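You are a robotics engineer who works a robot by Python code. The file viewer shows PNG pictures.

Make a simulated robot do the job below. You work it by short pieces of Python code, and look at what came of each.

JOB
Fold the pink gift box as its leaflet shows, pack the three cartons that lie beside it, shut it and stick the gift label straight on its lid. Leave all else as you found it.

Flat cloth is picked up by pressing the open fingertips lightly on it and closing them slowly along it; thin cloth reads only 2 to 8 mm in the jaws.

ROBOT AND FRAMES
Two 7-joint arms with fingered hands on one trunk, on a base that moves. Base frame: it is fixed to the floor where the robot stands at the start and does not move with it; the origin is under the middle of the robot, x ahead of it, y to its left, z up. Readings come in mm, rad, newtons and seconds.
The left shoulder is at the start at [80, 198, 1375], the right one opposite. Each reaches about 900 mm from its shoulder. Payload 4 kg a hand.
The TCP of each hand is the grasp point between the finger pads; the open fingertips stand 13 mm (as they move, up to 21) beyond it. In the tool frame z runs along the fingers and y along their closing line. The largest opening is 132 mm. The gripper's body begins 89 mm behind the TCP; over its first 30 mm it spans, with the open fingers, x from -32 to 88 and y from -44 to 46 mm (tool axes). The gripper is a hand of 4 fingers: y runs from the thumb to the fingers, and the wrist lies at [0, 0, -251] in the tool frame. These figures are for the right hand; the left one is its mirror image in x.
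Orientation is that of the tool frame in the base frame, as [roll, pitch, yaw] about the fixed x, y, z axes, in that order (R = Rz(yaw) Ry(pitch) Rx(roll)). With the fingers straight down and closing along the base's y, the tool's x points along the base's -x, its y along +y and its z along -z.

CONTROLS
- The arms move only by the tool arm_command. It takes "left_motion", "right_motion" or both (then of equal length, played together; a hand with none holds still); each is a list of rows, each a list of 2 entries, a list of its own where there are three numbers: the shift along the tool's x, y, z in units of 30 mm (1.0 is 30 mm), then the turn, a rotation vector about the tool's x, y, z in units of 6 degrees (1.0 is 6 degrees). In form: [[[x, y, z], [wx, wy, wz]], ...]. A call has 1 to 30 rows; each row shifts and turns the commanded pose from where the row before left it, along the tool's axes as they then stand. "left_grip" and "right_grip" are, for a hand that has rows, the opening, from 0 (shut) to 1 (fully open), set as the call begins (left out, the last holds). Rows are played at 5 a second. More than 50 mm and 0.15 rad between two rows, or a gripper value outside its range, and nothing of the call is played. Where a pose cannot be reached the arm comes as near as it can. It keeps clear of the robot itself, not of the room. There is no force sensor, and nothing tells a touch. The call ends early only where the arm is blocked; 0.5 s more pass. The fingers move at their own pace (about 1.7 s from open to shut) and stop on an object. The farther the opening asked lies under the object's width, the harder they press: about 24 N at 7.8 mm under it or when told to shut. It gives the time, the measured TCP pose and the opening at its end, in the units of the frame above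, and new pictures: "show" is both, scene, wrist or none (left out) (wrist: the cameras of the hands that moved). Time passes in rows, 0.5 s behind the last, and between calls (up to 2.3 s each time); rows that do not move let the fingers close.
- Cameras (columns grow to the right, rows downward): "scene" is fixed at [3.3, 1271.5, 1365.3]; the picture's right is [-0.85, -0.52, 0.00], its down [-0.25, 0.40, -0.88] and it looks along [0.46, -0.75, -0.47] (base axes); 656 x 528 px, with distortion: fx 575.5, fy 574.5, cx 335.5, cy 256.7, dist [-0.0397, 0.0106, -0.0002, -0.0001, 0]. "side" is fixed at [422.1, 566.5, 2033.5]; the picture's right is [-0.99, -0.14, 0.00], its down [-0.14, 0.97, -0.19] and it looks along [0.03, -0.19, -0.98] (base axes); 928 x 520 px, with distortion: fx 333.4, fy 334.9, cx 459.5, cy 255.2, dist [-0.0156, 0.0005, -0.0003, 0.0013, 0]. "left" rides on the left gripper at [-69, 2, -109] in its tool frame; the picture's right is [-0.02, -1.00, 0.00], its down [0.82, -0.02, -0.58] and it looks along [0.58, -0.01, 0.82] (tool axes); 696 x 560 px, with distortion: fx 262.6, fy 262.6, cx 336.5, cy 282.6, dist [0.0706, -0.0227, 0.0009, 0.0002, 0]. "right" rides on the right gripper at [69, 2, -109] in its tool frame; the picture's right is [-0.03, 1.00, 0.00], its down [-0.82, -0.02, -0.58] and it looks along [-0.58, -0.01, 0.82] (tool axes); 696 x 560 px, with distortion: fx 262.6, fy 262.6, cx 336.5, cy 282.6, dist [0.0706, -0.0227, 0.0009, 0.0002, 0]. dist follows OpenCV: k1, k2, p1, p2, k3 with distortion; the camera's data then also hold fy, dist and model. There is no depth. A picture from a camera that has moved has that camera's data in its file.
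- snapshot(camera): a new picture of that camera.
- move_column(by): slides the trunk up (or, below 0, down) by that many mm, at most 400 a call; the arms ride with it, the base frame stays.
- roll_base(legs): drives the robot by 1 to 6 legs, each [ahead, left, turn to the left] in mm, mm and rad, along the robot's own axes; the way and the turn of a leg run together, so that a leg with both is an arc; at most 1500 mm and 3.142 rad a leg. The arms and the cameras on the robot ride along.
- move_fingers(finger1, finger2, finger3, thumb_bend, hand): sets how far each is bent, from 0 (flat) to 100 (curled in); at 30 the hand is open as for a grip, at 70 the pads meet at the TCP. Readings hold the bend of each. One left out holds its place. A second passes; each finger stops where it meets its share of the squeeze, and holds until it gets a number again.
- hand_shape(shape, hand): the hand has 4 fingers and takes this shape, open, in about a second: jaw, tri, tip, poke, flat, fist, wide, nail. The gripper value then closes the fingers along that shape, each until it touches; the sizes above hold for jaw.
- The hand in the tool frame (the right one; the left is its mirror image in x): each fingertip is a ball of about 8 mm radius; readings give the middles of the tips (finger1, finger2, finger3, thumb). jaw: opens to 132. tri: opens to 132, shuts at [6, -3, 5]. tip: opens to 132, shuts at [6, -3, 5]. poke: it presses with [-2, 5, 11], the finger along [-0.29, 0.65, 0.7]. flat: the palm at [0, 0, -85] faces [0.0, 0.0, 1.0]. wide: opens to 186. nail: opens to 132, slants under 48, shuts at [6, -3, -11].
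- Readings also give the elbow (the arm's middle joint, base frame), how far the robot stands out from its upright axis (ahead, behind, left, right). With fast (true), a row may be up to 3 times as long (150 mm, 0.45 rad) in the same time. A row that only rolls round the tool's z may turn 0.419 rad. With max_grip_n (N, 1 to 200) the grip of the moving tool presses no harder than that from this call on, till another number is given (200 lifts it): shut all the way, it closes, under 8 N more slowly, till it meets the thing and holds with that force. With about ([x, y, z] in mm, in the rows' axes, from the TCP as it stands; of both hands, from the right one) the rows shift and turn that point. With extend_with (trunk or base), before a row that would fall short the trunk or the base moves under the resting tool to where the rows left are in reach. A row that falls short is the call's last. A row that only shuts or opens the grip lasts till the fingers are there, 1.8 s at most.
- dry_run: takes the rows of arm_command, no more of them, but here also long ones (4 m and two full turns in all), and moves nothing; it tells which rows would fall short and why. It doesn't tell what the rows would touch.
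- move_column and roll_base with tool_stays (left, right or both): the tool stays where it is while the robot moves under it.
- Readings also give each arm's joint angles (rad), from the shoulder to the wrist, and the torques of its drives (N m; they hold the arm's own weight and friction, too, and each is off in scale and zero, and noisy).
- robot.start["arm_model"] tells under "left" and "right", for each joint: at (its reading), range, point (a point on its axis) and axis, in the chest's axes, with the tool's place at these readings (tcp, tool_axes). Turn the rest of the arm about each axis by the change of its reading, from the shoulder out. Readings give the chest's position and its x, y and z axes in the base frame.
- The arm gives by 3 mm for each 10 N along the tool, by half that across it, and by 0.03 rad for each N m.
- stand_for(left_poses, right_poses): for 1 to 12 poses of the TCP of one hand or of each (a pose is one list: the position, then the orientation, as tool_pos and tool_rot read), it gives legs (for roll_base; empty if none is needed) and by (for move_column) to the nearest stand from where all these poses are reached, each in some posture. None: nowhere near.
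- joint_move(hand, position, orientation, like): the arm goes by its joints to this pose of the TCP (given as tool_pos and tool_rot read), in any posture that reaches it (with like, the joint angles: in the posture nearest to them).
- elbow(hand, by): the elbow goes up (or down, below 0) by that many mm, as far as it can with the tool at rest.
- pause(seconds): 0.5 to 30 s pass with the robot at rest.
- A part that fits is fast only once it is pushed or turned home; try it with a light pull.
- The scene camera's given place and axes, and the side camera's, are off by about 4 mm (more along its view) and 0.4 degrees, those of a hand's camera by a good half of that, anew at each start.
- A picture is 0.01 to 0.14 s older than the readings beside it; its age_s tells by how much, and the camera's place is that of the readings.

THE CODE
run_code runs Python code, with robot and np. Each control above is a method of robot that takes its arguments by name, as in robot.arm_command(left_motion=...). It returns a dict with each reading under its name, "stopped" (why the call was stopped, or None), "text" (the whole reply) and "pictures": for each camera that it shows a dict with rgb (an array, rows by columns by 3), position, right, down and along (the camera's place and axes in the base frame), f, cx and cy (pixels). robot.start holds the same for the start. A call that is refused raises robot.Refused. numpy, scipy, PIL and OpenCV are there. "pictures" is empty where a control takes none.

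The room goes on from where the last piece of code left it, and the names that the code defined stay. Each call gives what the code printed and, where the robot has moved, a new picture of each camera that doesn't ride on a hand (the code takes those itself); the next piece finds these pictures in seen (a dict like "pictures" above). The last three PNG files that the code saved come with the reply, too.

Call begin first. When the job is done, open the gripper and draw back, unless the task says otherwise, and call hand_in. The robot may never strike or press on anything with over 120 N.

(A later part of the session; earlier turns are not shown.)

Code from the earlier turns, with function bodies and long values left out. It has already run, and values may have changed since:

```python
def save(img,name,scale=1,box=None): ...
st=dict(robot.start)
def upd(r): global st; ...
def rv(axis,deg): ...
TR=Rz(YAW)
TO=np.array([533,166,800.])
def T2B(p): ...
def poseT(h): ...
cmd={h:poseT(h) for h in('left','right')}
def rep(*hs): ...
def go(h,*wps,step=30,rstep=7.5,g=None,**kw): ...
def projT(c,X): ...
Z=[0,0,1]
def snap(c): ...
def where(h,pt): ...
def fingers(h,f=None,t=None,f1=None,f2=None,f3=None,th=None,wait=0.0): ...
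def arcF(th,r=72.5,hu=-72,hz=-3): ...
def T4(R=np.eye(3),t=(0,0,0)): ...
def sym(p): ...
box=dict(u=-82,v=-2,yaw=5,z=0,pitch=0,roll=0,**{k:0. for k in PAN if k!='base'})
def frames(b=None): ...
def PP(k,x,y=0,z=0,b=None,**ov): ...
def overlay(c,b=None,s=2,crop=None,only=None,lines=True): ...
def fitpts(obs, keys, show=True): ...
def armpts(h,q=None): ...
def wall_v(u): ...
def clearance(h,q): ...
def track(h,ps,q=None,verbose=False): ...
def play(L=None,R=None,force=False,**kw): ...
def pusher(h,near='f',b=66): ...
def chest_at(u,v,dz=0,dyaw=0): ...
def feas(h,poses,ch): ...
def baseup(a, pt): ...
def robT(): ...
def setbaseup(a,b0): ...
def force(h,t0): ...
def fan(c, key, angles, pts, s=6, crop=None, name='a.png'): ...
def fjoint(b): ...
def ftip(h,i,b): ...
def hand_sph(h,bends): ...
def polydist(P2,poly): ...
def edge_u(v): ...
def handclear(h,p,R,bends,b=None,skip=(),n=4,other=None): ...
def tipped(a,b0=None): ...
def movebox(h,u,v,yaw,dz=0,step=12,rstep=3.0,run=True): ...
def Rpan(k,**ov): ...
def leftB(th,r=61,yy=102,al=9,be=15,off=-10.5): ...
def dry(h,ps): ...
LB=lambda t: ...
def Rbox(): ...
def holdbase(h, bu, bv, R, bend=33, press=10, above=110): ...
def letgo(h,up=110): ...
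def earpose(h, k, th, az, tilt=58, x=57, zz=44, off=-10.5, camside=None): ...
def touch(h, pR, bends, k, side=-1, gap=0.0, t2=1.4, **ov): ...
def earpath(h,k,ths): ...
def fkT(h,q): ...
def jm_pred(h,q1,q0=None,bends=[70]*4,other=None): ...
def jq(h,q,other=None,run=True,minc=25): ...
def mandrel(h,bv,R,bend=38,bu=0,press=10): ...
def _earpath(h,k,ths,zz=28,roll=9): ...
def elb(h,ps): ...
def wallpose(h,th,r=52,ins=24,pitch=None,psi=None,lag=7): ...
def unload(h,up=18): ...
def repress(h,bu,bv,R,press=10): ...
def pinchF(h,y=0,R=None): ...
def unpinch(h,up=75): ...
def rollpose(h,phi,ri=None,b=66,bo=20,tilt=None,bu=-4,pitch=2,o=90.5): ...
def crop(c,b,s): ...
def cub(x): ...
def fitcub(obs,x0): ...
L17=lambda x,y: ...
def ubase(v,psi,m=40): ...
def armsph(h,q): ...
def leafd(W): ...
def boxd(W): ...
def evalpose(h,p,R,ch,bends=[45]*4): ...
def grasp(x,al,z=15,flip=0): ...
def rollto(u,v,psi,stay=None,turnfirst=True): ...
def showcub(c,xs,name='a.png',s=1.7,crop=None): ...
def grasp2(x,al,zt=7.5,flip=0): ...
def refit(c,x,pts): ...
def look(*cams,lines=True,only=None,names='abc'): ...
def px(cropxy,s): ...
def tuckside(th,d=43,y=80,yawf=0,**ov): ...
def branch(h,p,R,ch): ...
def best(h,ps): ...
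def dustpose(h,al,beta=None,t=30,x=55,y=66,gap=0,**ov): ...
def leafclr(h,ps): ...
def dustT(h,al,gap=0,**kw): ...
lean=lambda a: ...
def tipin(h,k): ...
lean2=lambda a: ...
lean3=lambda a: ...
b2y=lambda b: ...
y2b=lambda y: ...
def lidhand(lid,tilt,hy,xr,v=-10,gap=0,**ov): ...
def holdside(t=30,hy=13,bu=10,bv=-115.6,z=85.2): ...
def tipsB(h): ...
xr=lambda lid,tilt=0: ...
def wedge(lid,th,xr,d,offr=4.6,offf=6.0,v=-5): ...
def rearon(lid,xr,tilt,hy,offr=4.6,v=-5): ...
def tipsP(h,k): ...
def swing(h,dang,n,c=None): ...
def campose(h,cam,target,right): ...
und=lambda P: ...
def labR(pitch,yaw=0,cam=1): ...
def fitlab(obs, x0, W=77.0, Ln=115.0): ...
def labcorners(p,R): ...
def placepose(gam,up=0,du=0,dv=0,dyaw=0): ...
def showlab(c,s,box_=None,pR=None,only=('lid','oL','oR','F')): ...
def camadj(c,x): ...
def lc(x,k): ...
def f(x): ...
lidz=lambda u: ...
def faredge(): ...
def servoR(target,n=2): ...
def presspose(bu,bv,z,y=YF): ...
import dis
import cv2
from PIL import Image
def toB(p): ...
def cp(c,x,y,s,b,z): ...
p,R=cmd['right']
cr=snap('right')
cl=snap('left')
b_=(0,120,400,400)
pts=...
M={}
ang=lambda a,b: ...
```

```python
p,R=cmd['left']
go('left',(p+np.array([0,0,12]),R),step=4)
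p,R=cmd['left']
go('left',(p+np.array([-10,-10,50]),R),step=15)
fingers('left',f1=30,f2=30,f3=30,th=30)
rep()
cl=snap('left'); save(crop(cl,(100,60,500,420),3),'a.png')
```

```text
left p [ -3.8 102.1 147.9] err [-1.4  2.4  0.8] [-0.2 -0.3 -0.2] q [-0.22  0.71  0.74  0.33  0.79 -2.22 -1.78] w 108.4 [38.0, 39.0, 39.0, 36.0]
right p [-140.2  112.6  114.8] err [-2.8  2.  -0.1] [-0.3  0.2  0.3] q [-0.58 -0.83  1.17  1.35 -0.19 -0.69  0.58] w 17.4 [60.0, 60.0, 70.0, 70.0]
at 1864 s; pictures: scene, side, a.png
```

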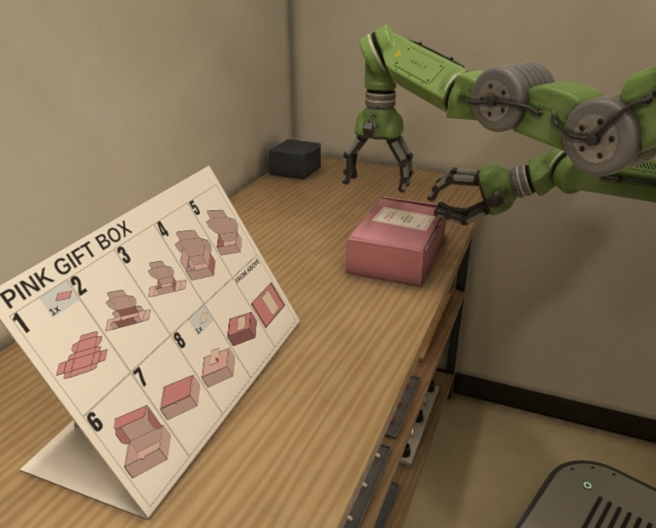

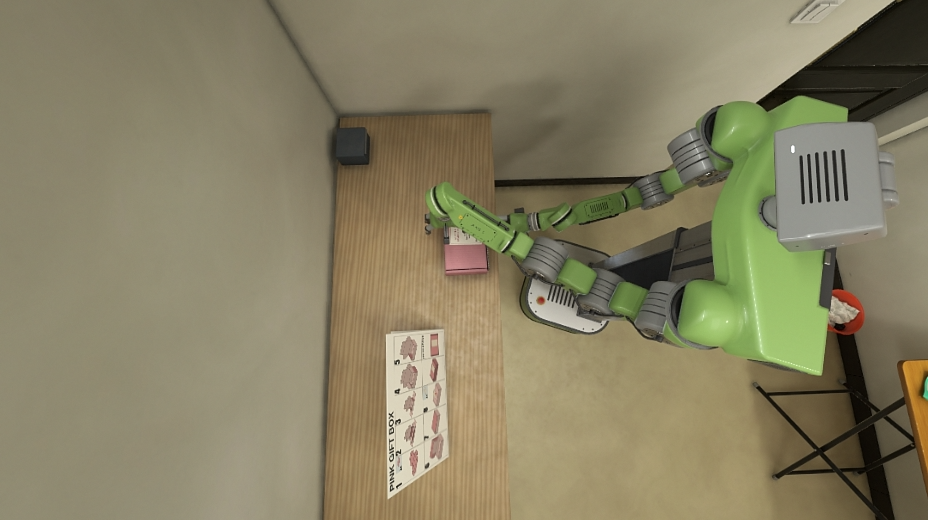

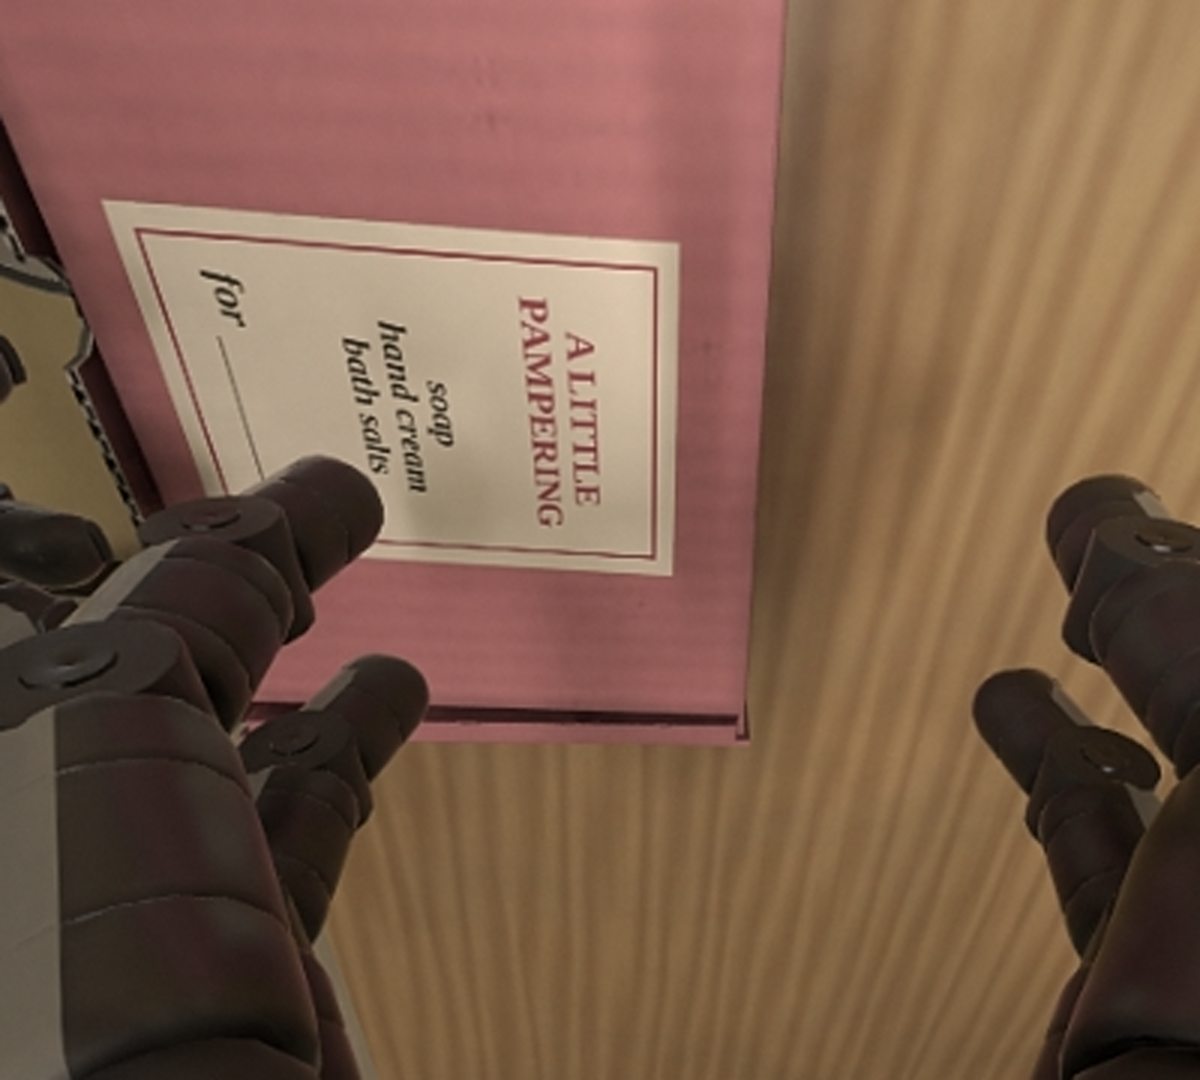

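```python
print(elb('right') if callable(elb) else None)
p,R=cmd['right']
go('right',(p+np.array([-40,0,10]),R),step=10)
p,R=cmd['left']
go('left',(p+np.array([0,0,40]),R),(np.array([-62,85,200]),R),step=15)
robot.pause(seconds=0.5)
rep(); print(elb('right'))
cl=snap('left'); save(crop(cl,(180,60,500,400),3.5),'a.png')
```

```text
Traceback (most recent call last):
  File "code250", line 1, in <module>
    print(elb('right') if callable(elb) else None)
          ~~~^^^^^^^^^
TypeError: elb() missing 1 required positional argument: 'ps'
at 1864 s; pictures: none, as the robot has not moved
```

```python
print([k for k in st.keys()][:40])
p,R=cmd['right']
go('right',(p+np.array([-40,0,10]),R),step=10)
p,R=cmd['left']
go('left',(p+np.array([0,0,40]),R),(np.array([-62,85,200]),R),step=15)
robot.pause(seconds=0.5)
rep()
cl=snap('left'); save(crop(cl,(180,60,500,400),3.5),'a.png')
```

```text
['stopped', 'text', 'time_s', 'left_tool_pos', 'left_tool_rot', 'left_width', 'left_shape', 'left_bend', 'left_fingertips', 'left_joint angles', 'left_joint torques', 'left_elbow', 'right_tool_pos', 'right_tool_rot', 'right_width', 'right_shape', 'right_bend', 'right_fingertips', 'right_joint angles', 'right_joint torques', 'right_elbow', 'trunk travel left (down, up)', 'robot x, y, heading', 'stands out', 'chest position', 'chest axes', 'pictures', 'arm_model', 'left hand out of reach, approached as far as the arm can', "left joints allow a turn about the tool's z of", "right joints allow a turn about the tool's z of", 'stopped in row 9 (right hand)', 'right hand out of reach, approached as far as the arm can', 'stopped in row 17 (left hand)', 'cut short', 'stopped in row 2 (left hand)']
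left p [-64.9  88.3 202.1] err [-2.9  3.3  2.1] [-0.2 -0.3 -0.2] q [-0.3   0.51  1.15  0.26  0.95 -2.46 -1.53] w 133.5 [30.0, 30.0, 30.0, 30.0]
right p [-180.2  111.9  125.2] err [-2.8  1.3  0.3] [-0.1  0.2  0.3] q [-0.61 -0.99  1.18  1.5  -0.23 -0.72  0.64] w 17.4 [60.0, 60.0, 70.0, 70.0]
at 1868 s; pictures: scene, side, a.png
```

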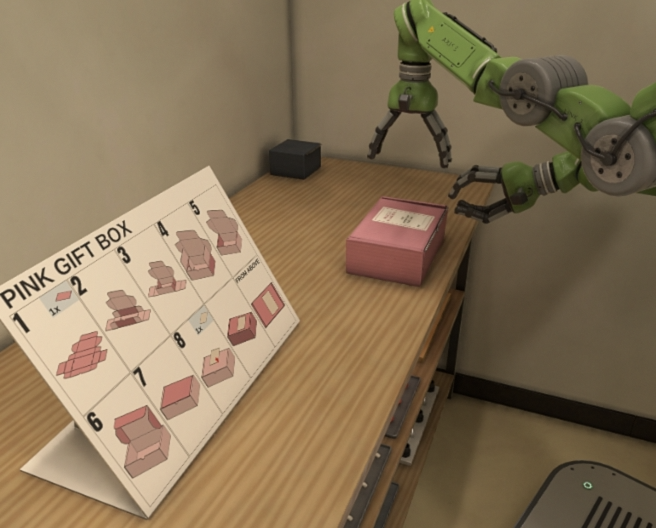

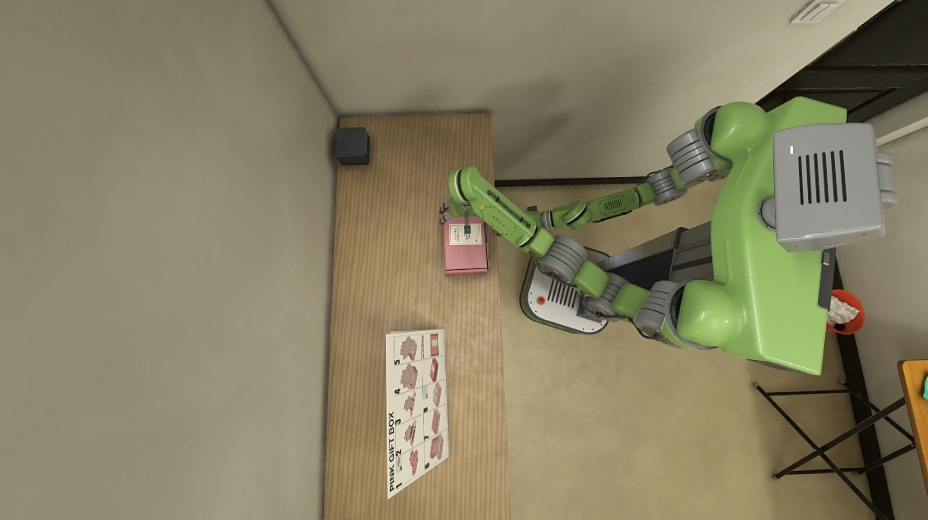

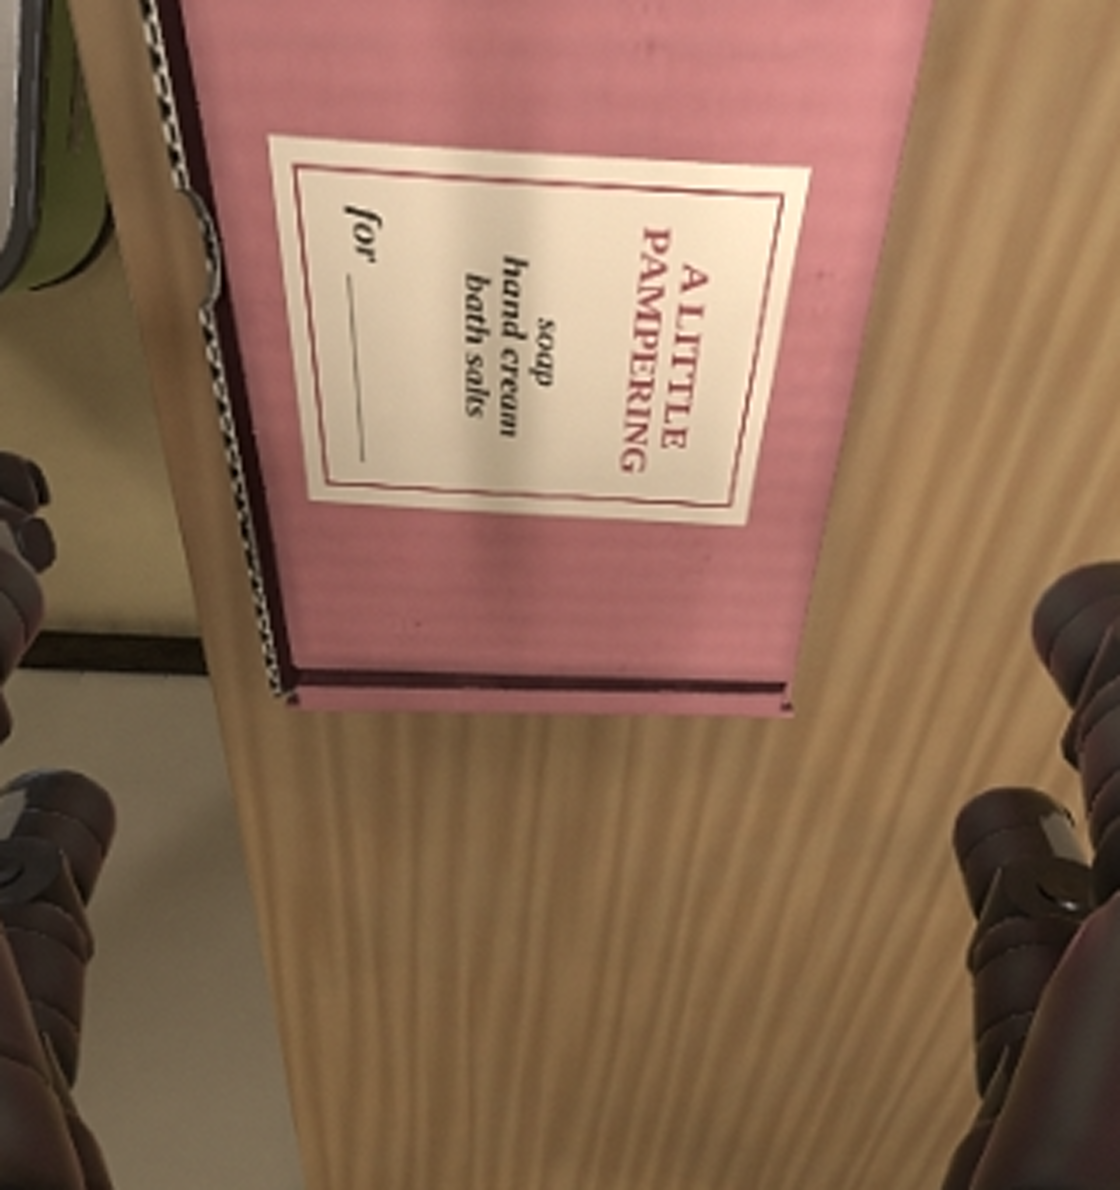

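```python
def rect(c,ur=(-100,90),vr=(-135,135),s=4):
    us=np.arange(ur[1],ur[0],-1/s); vs=np.arange(vr[1],vr[0],-1/s)
    # coarse grid then upsample
    U,V=np.meshgrid(us[::8],vs[::8],indexing='ij')
    P=np.stack([U,V,74.4+(U-70)*0.013],-1).reshape(-1,3)@Rbox().T+np.array([box['u'],box['v'],0])
    q=np.array(projT(c,P)).reshape(U.shape+(2,)).astype(np.float32)
    ii,jj=np.meshgrid(np.arange(len(us))/8,np.arange(len(vs))/8,indexing='ij')
    from scipy.ndimage import map_coordinates
    mx=map_coordinates(q[...,0],[ii,jj],order=1,mode='nearest').astype(np.float32); my=map_coordinates(q[...,1],[ii,jj],order=1,mode='nearest').astype(np.float32)
    return cv2.remap(c['rgb'],mx,my,cv2.INTER_CUBIC),us,vs
def labmeasure(c):
    im,us,vs=rect(c)
    f=im.astype(float)
    m=((f[...,1]/np.maximum(f[...,0],1)>0.80)&(f[...,2]/np.maximum(f[...,0],1)>0.62)&(f[...,0]>90)).astype(np.uint8)
    m=cv2.morphologyEx(m,cv2.MORPH_OPEN,np.ones((3,3),np.uint8))
    m=cv2.morphologyEx(m,cv2.MORPH_CLOSE,np.ones((15,15),np.uint8))
    n,lab,stt,cen=cv2.connectedComponentsWithStats(m)
    k=lab[np.argmin(abs(us+5)),np.argmin(abs(vs+45))]
    ys,xs=np.nonzero(lab==k)
    r=cv2.minAreaRect(np.stack([us[ys],vs[xs]],1).astype(np.float32))
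    return im,us,vs,r
im,us,vs,r=labmeasure(cl); print(r)
im2=im.copy()
for u in range(-100,91,10):
    i=np.argmin(abs(us-u)); im2[i,::6]=(0,255,0)
for v in range(-130,131,10):
    j=np.argmin(abs(vs-v)); im2[::6,j]=(0,255,0)
Image.fromarray(im2).save('a.png')
```

```text
((-7.6129302978515625, -18.204830169677734), (76.88359069824219, 114.79753112792969), 88.22395324707031)
at 1868 s; pictures: a.png
```

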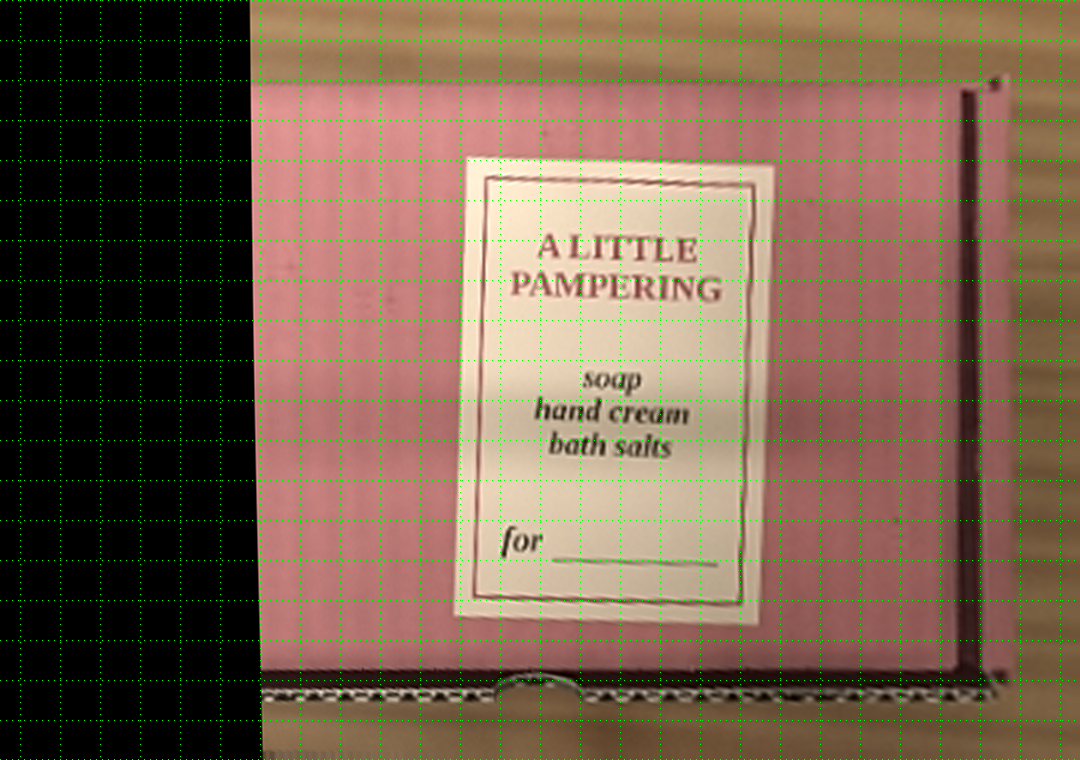

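```python
fingers('left',f1=54,f2=54,f3=54,th=54); robot.pause(seconds=0.5); upd(robot.pause(seconds=0.5))
def B2T(b): return Rbox()@np.array(b,float)+np.array([box['u'],box['v'],0])
R=cmd['left'][1]
go('left',(B2T([-7.6,-18.2,120])-np.array([-2,2,0]),R),step=20)
go('left',(B2T([-7.6,-18.2,93])-np.array([-2,2,0]),R),step=6)
upd(robot.pause(seconds=0.5))
rep('left'); print(tipsB('left'))
cr=snap('right'); save(crop(cr,(230,100,450,320),5),'a.png')
```

```text
Traceback (most recent call last):
  File "code253", line 4, in <module>
    go('left',(B2T([-7.6,-18.2,120])-np.array([-2,2,0]),R),step=20)
    ~~^^^^^^^^^^^^^^^^^^^^^^^^^^^^^^^^^^^^^^^^^^^^^^^^^^^^^^^^^^^^^
  File "code8", line 45, in go
    return play(L=ps,lg=g,**kw) if h=='left' else play(R=ps,rg=g,**kw)
           ~~~~^^^^^^^^^^^^^^^^
  File "code34", line 24, in play
    if min([v for k,v in w_.items() if k!='noik']+[999])<12: raise RuntimeError(f'clearance {h} {w_}')
                                                             ^^^^^^^^^^^^^^^^^^^^^^^^^^^^^^^^^^^^^^^^^
RuntimeError: clearance left {'side': 750, 'back': -16, 'table': 999, 'leaf': 767}
at 1870 s; pictures: scene, side
```

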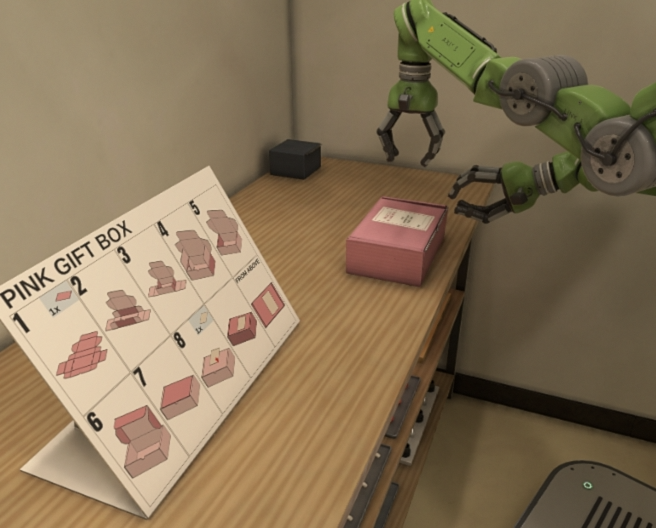

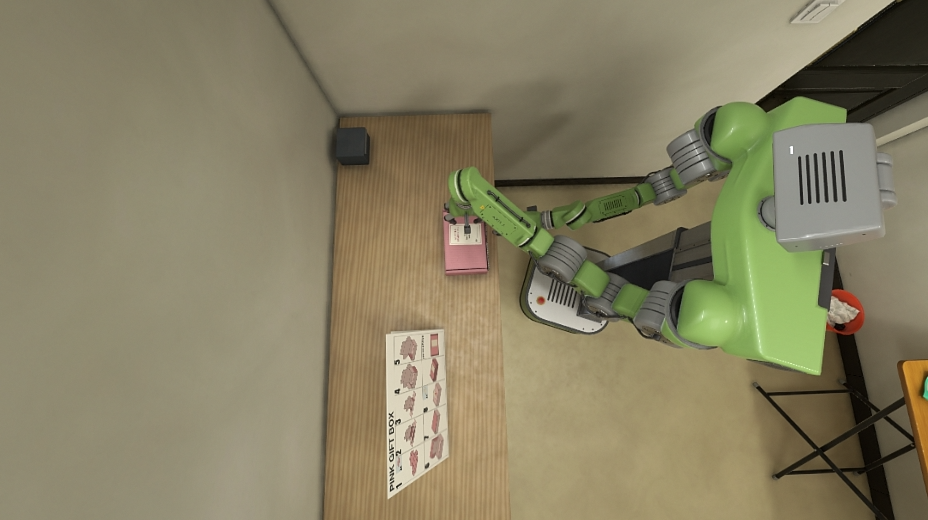

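```python
import types
def allnames(co):
    s=set(co.co_names)
    for c in co.co_consts:
        if isinstance(c,types.CodeType): s|=allnames(c)
    return s
new={'M','im','us','vs','r','pts','ang','tiles','sheet','names','b_','toB','cp','rect','B2T','p','R','k','tg','n','x','y','z','u','v','i','j','im2','im_','cr','cl','cs_','s_','c','s','labmeasure'}
for k_,f_ in list(globals().items()):
    if isinstance(f_,types.FunctionType) and f_.__code__.co_filename.startswith('code'):
        hit=allnames(f_.__code__)&new
        if hit: print(k_,f_.__code__.co_filename,hit)
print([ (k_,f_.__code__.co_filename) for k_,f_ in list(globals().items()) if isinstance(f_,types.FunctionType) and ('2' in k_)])
print(dis.Bytecode(T2B).dis() if 'T2B' in globals() else None)
print(dis.Bytecode(poseT).dis())
```

```text
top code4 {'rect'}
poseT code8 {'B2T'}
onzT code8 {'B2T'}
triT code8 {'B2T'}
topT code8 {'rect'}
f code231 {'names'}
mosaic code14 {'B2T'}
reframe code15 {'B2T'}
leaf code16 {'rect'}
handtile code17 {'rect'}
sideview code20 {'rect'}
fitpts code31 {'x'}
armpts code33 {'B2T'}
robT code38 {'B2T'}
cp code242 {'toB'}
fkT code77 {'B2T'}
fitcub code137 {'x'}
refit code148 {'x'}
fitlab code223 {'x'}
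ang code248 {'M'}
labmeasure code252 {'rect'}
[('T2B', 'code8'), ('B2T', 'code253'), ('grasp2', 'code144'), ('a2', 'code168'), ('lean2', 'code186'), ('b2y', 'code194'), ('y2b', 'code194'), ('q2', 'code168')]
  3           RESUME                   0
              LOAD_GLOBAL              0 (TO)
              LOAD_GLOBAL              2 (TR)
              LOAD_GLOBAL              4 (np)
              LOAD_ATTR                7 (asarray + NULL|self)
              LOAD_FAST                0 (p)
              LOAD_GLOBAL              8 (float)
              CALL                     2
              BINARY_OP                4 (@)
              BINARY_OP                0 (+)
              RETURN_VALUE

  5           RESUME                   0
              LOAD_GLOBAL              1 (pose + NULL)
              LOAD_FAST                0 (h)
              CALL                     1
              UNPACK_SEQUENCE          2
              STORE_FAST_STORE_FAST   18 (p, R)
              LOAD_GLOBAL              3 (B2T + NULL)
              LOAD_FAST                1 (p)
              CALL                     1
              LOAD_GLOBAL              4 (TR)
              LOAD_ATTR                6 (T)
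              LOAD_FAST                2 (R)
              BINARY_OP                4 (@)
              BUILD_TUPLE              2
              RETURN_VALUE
at 1870 s; pictures: none, as the robot has not moved
```

```python
def B2T(p): return (np.asarray(p,float)-TO)@TR
def bx(b): return Rbox()@np.array(b,float)+np.array([box['u'],box['v'],0])
print(B2T(T2B([1,2,3])), cmd)
rep(); print(robT()); print(tipsB('left'))
```

```text
[1. 2. 3.] {'left': (array([-62.,  85., 200.]), array([[-0.01, -1.  ,  0.  ],
       [-1.  ,  0.01,  0.  ],
       [ 0.  ,  0.  , -1.  ]])), 'right': (array([-177.45,  110.56,  124.9 ]), array([[ 0.01,  0.42,  0.91],
       [ 1.  , -0.01, -0.01],
       [ 0.  ,  0.91, -0.42]]))}
left p [-65.   88.4 202.4] err [-3.   3.4  2.4] [-0.2 -0.3 -0.2] q [-0.3   0.51  1.15  0.26  0.96 -2.46 -1.53] w 53.7 [54.0, 54.0, 54.0, 54.0]
right p [-180.4  111.9  125.4] err [-3.   1.3  0.5] [-0.1  0.2  0.3] q [-0.61 -0.99  1.18  1.51 -0.23 -0.72  0.64] w 17.4 [60.0, 60.0, 70.0, 70.0]
(array([-642.6,  268.7]), np.float64(-20.5), -91.20000000000005)
[[-39.7 -25.1 195.6]
 [-39.9 -60.9 197.2]
 [ 30.5 -61.9 197.9]
 [ 29.4 -25.3 197.7]]
at 1870 s; pictures: none, as the robot has not moved
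```

```python
R=cmd['left'][1]
go('left',(bx([-7.6,-18.2,125])-np.array([-2.5,2,0]),R),step=20)
go('left',(bx([-7.6,-18.2,92])-np.array([-2.5,2,0]),R),step=6)
upd(robot.pause(seconds=0.5))
rep('left'); print(tipsB('left')); print(st['left_joint torques'])
cr=snap('right'); save(crop(cr,(230,100,450,320),5),'a.png')
```

```text
left p [-66.7 114.7  94.9] err [-1.6  3.3  2.9] [-0.1 -0.2 -0.3] q [-0.27  0.31  1.01  0.47  0.79 -2.22 -1.74] w 53.7 [54.0, 54.0, 54.0, 54.0]
[[-41.5   1.3  88.1]
 [-40.4 -34.7  89.2]
 [ 28.6 -35.6  90.4]
 [ 27.6   1.   90.2]]
[0.05, 14.77, 12.28, 5.67, -0.01, 0.06, 0.06]
at 1874 s; pictures: scene, side, a.png
```

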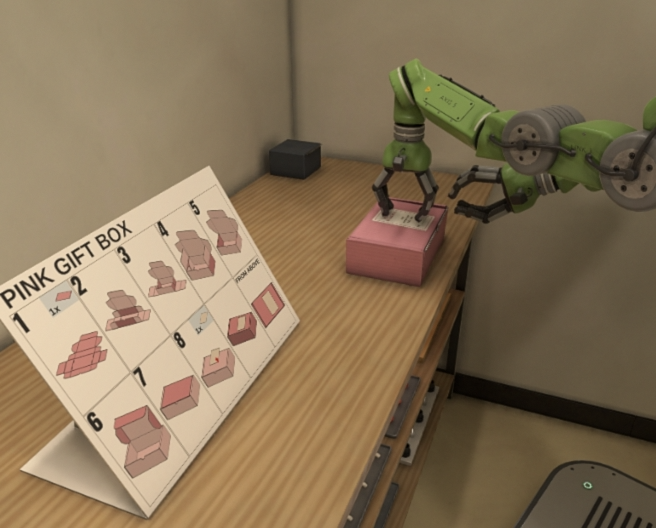

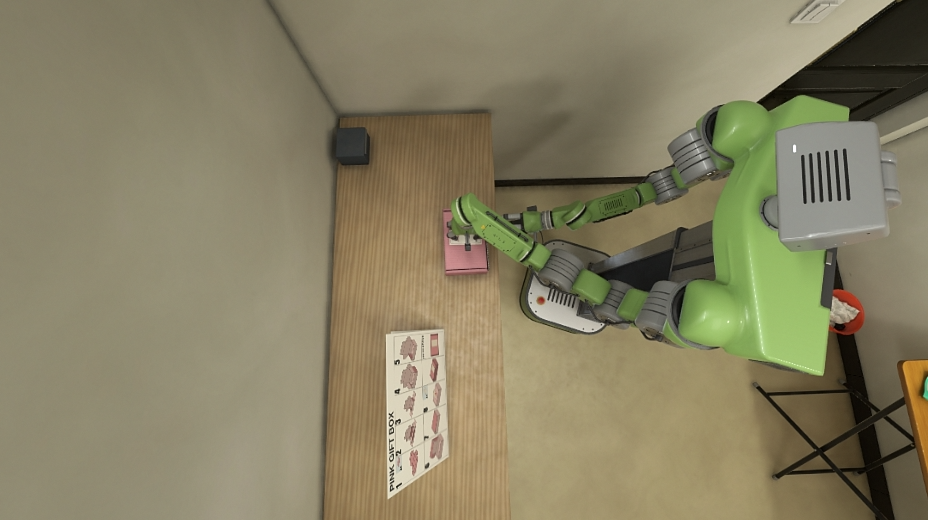

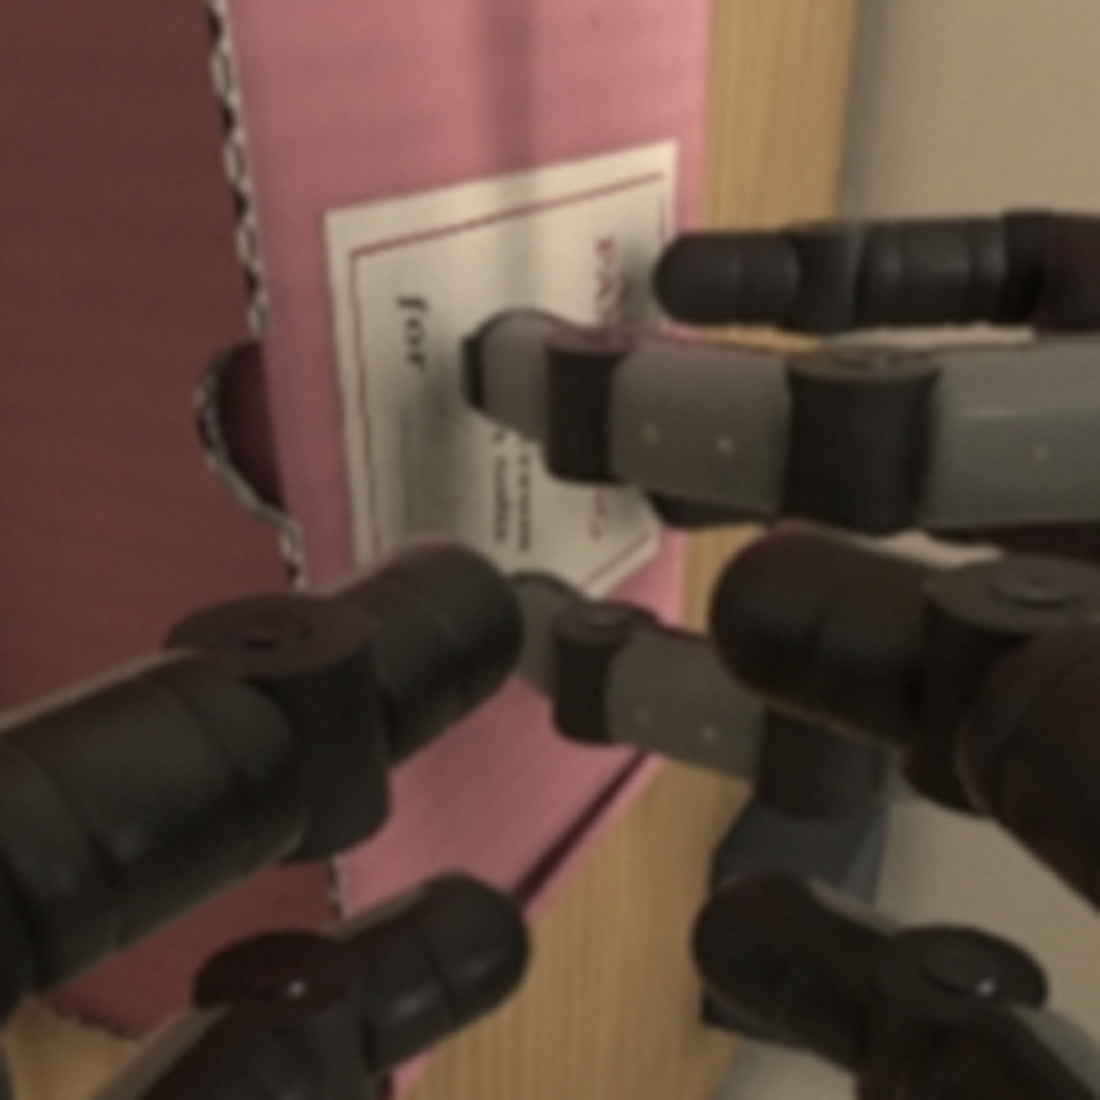

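```python
def probe(n,d=1.2):
    for i in range(n):
        p,R=cmd['left']
        go('left',(p+np.array([0,0,-d]),R),step=3)
        tq=[]
        for k in range(2):
            upd(robot.pause(seconds=0.5)); tq.append(st['left_joint torques'])
        e=poseT('left')[0]-cmd['left'][0]
        print(round(cmd['left'][0][2],1),'meas',poseT('left')[0].round(1),'err',e.round(1),'tq',np.mean(tq,0).round(2),st['left_bend'],tipsB('left')[:,2].round(1))
        if e[2]>5.5: break
probe(6)
cr=snap('right'); save(crop(cr,(230,100,450,320),5),'a.png')
```

```text
90.8 meas [-66.5 112.7  92.8] err [-1.4  1.3  2. ] tq [ 0.11 14.81 12.26  5.64 -0.01  0.06  0.04] [54.0, 54.0, 54.0, 54.0] [86.  87.1 88.3 88.1]
89.6 meas [-67.9 114.5  91.9] err [-2.8  3.1  2.3] tq [ 0.14 14.86 12.21  5.62 -0.01  0.06  0.06] [54.0, 54.0, 54.0, 54.0] [85.1 86.2 87.4 87.2]
88.4 meas [-67.4 114.8  90.9] err [-2.3  3.3  2.5] tq [ 0.08 14.81 12.26  5.7  -0.01  0.08  0.06] [54.0, 54.0, 54.0, 54.0] [84.1 85.2 86.4 86.2]
87.2 meas [-66.8 114.2  89.1] err [-1.7  2.8  1.9] tq [ 0.1  14.66 12.18  5.6   0.01  0.07  0.05] [54.0, 54.0, 54.0, 54.0] [82.3 83.5 84.6 84.4]
86.0 meas [-66.7 114.2  89.3] err [-1.6  2.8  3.3] tq [ 0.2  13.3  10.6   4.69 -0.06  0.03  0.06] [54.0, 54.0, 53.0, 54.0] [82.4 83.5 84.  84.7]
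84.8 meas [-66.5 114.3  87.8] err [-1.4  2.8  3. ] tq [-0.12 12.24  9.69  4.16  0.18  0.07  0.05] [54.0, 54.0, 54.0, 56.0] [80.8 81.9 83.  82.7]
at 1884 s; pictures: scene, side, a.png
```

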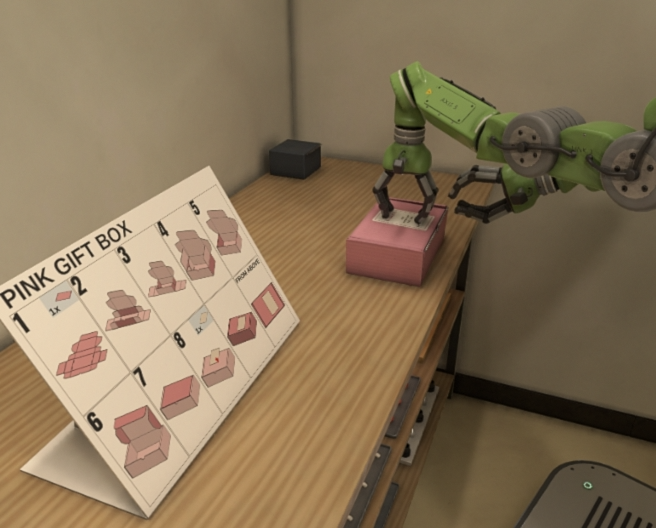

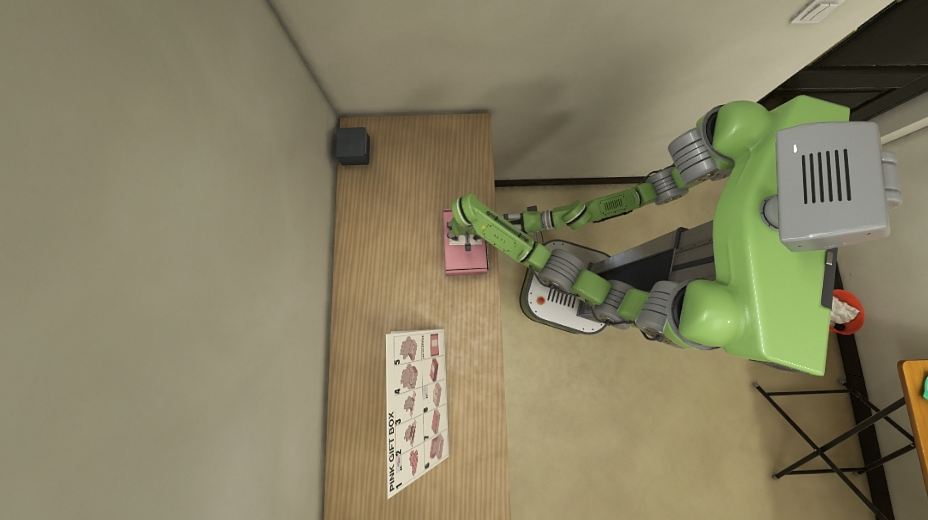

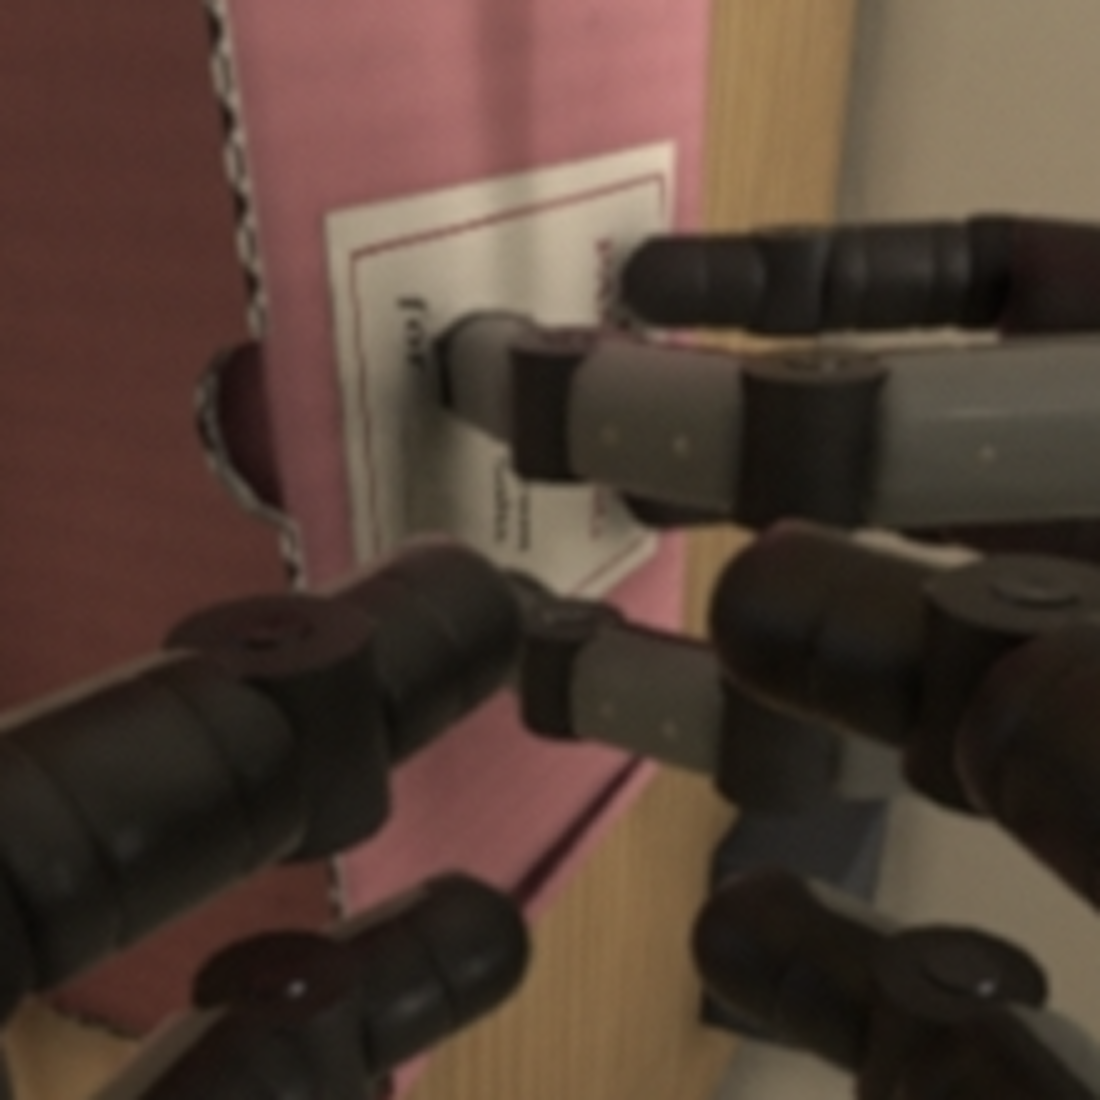

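```python
c_before=snap('right')
p,R=cmd['left']
go('left',(p+np.array([3.5,-1.7,0.4]),rv(Z,1.8)@R),step=1.0,rstep=0.5)
upd(robot.pause(seconds=0.5)); rep('left'); print(st['left_joint torques'], tipsB('left'))
c_after=snap('right')
A_=crop(c_before,(230,60,400,330),4); B_=crop(c_after,(230,60,400,330),4)
save(np.hstack([A_,B_]),'a.png')
D_=np.abs(A_.astype(int)-B_.astype(int)).clip(0,60)*4
save(D_.astype(np.uint8),'b.png')
```

```text
left p [-61.5 112.   88.9] err [0.1 2.2 3.7] [-0.5 -0.3 -0.2] q [-0.27  0.33  0.98  0.46  0.77 -2.19 -1.73] w 54.4 [54.0, 54.0, 55.0, 54.0]
[-0.37, 13.32, 10.04, 4.29, 0.1, 0.05, 0.08] [[-36.8  -2.7  82. ]
 [-34.5 -38.5  83.3]
 [ 32.4 -36.7  85.3]
 [ 33.1  -1.1  83.6]]
at 1886 s; pictures: scene, side, a.png, b.png
```

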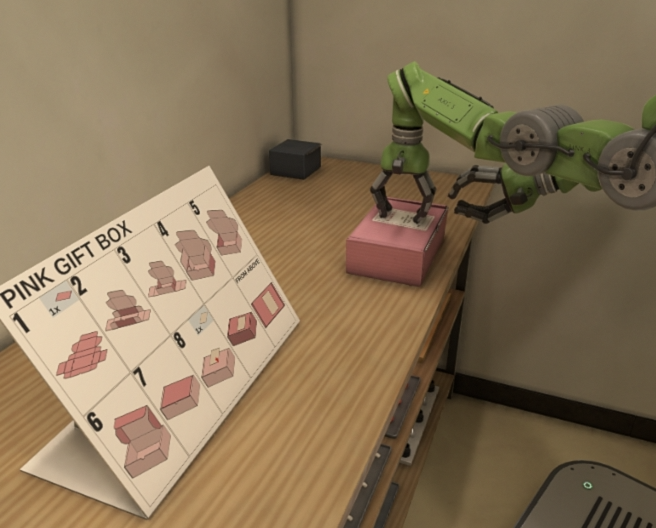

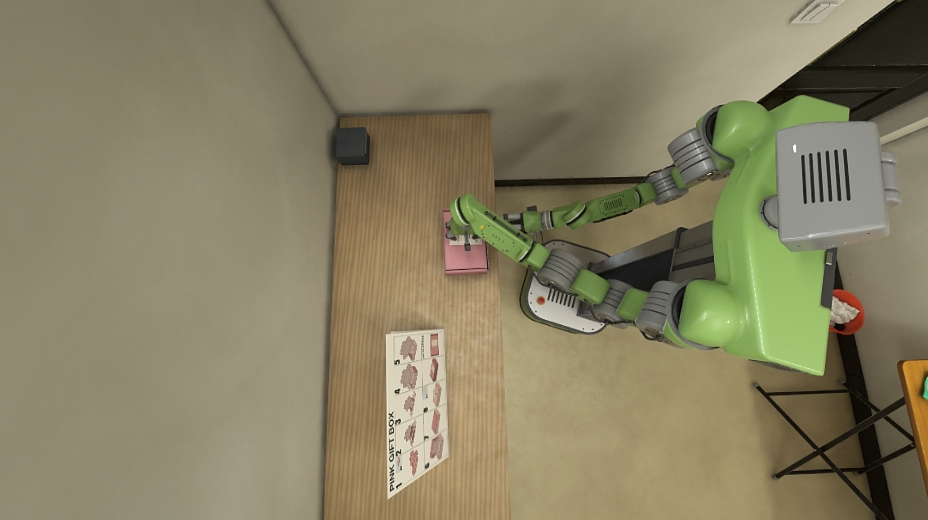

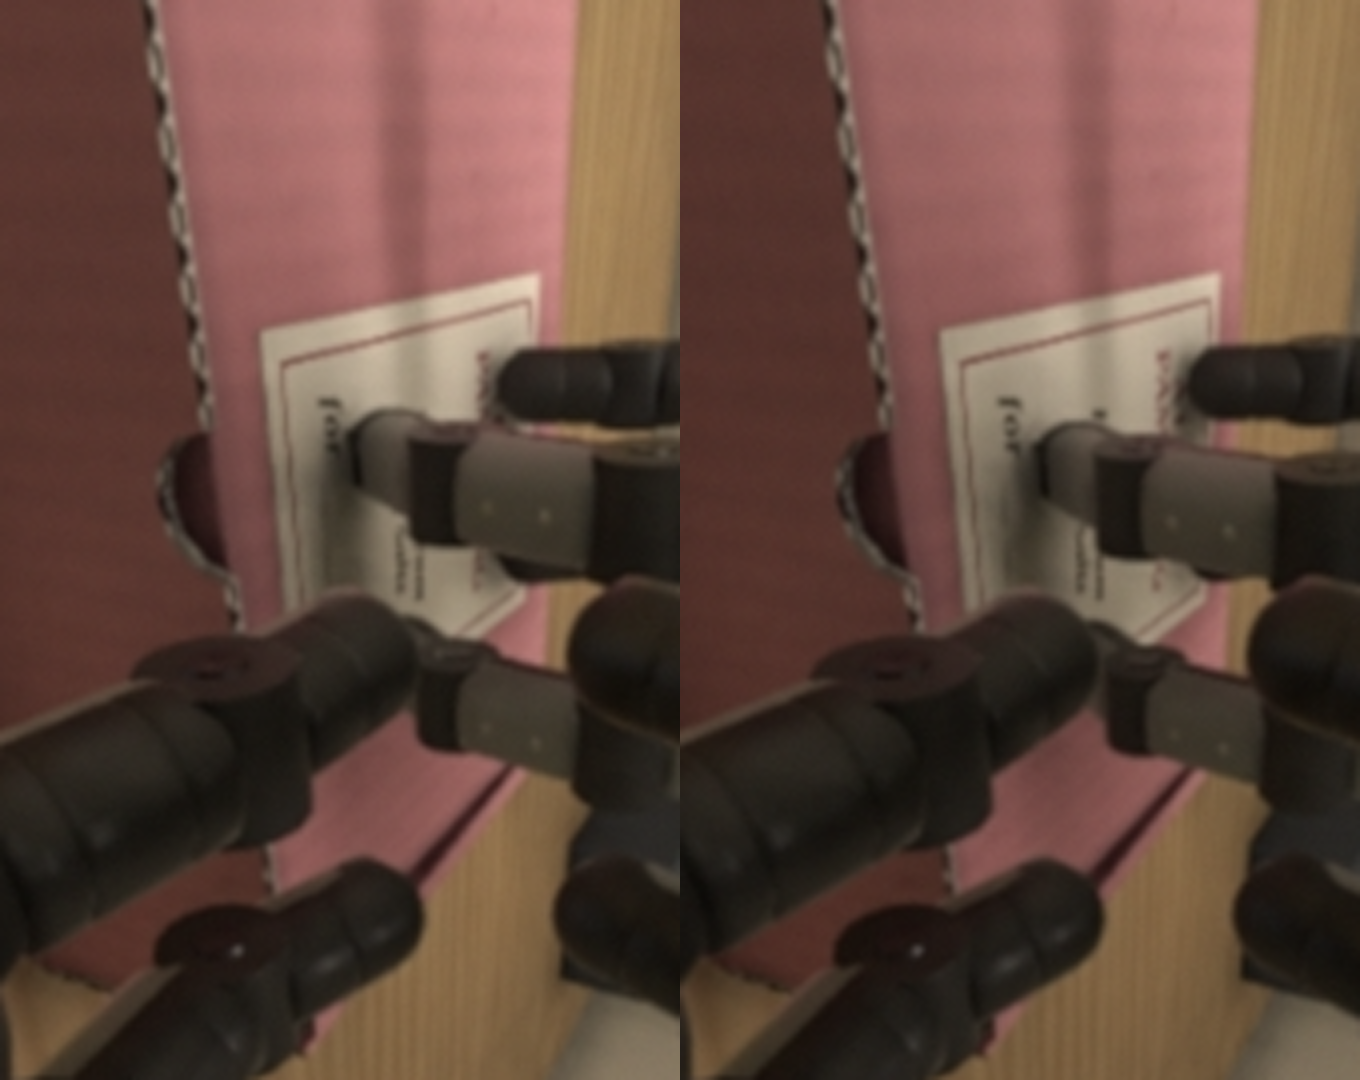

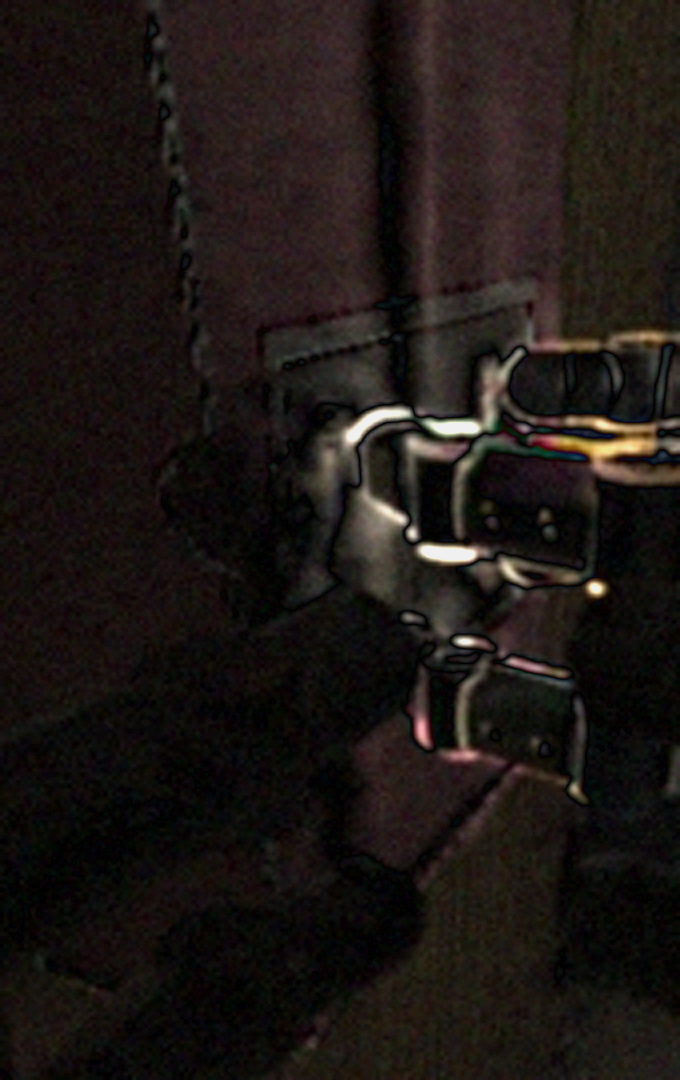

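```python
tq0=np.array([0.1,14.8,12.25,5.65,0,0.06,0.05])
def force():
    return (tq0[2]-st['left_joint torques'][2])/0.6
for i in range(5):
    p,R=cmd['left']
    go('left',(p+np.array([0,0,-1.3]),R),step=3)
    upd(robot.pause(seconds=0.6))
    e=poseT('left')[0]-cmd['left'][0]
    print(round(cmd['left'][0][2],1),'err',e.round(1),'F',round(force(),1),st['left_joint torques'],st['left_bend'],tipsB('left')[:,2].round(1))
    if force()>10: break
upd(robot.pause(seconds=1.5)); print(force())
cr=snap('right'); save(np.hstack([A_,crop(cr,(230,60,400,330),4)]),'a.png')
```

```text
83.9 err [-0.8  1.8  4.9] F 4.5 [-0.38, 12.14, 9.55, 4.11, 0.31, 0.13, 0.01] [54.0, 54.0, 54.0, 54.0] [81.7 83.1 84.  83.9]
82.6 err [0.2 2.8 6.7] F 6.2 [0.19, 10.47, 8.54, 3.48, 0.12, 0.05, 0.01] [54.0, 54.0, 54.0, 53.0] [83.8 83.3 85.4 84.6]
81.3 err [0.5 2.5 7.8] F 8.4 [0.15, 9.79, 7.23, 2.77, 0.1, -0.04, 0.06] [54.0, 54.0, 54.0, 55.0] [83.4 83.1 84.4 84.1]
80.0 err [-1.6  2.6  7.4] F 9.0 [0.54, 9.87, 6.84, 2.6, 0.01, 0.11, 0.08] [54.0, 54.0, 54.0, 52.0] [82.  81.6 83.9 84.2]
78.7 err [0.1 1.7 9.3] F 11.0 [0.38, 8.67, 5.64, 1.93, 0.02, 0.06, 0.0] [54.0, 54.0, 54.0, 53.0] [82.  82.  85.2 84. ]
11.516666666666667
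at 1893 s; pictures: scene, side, a.png
```

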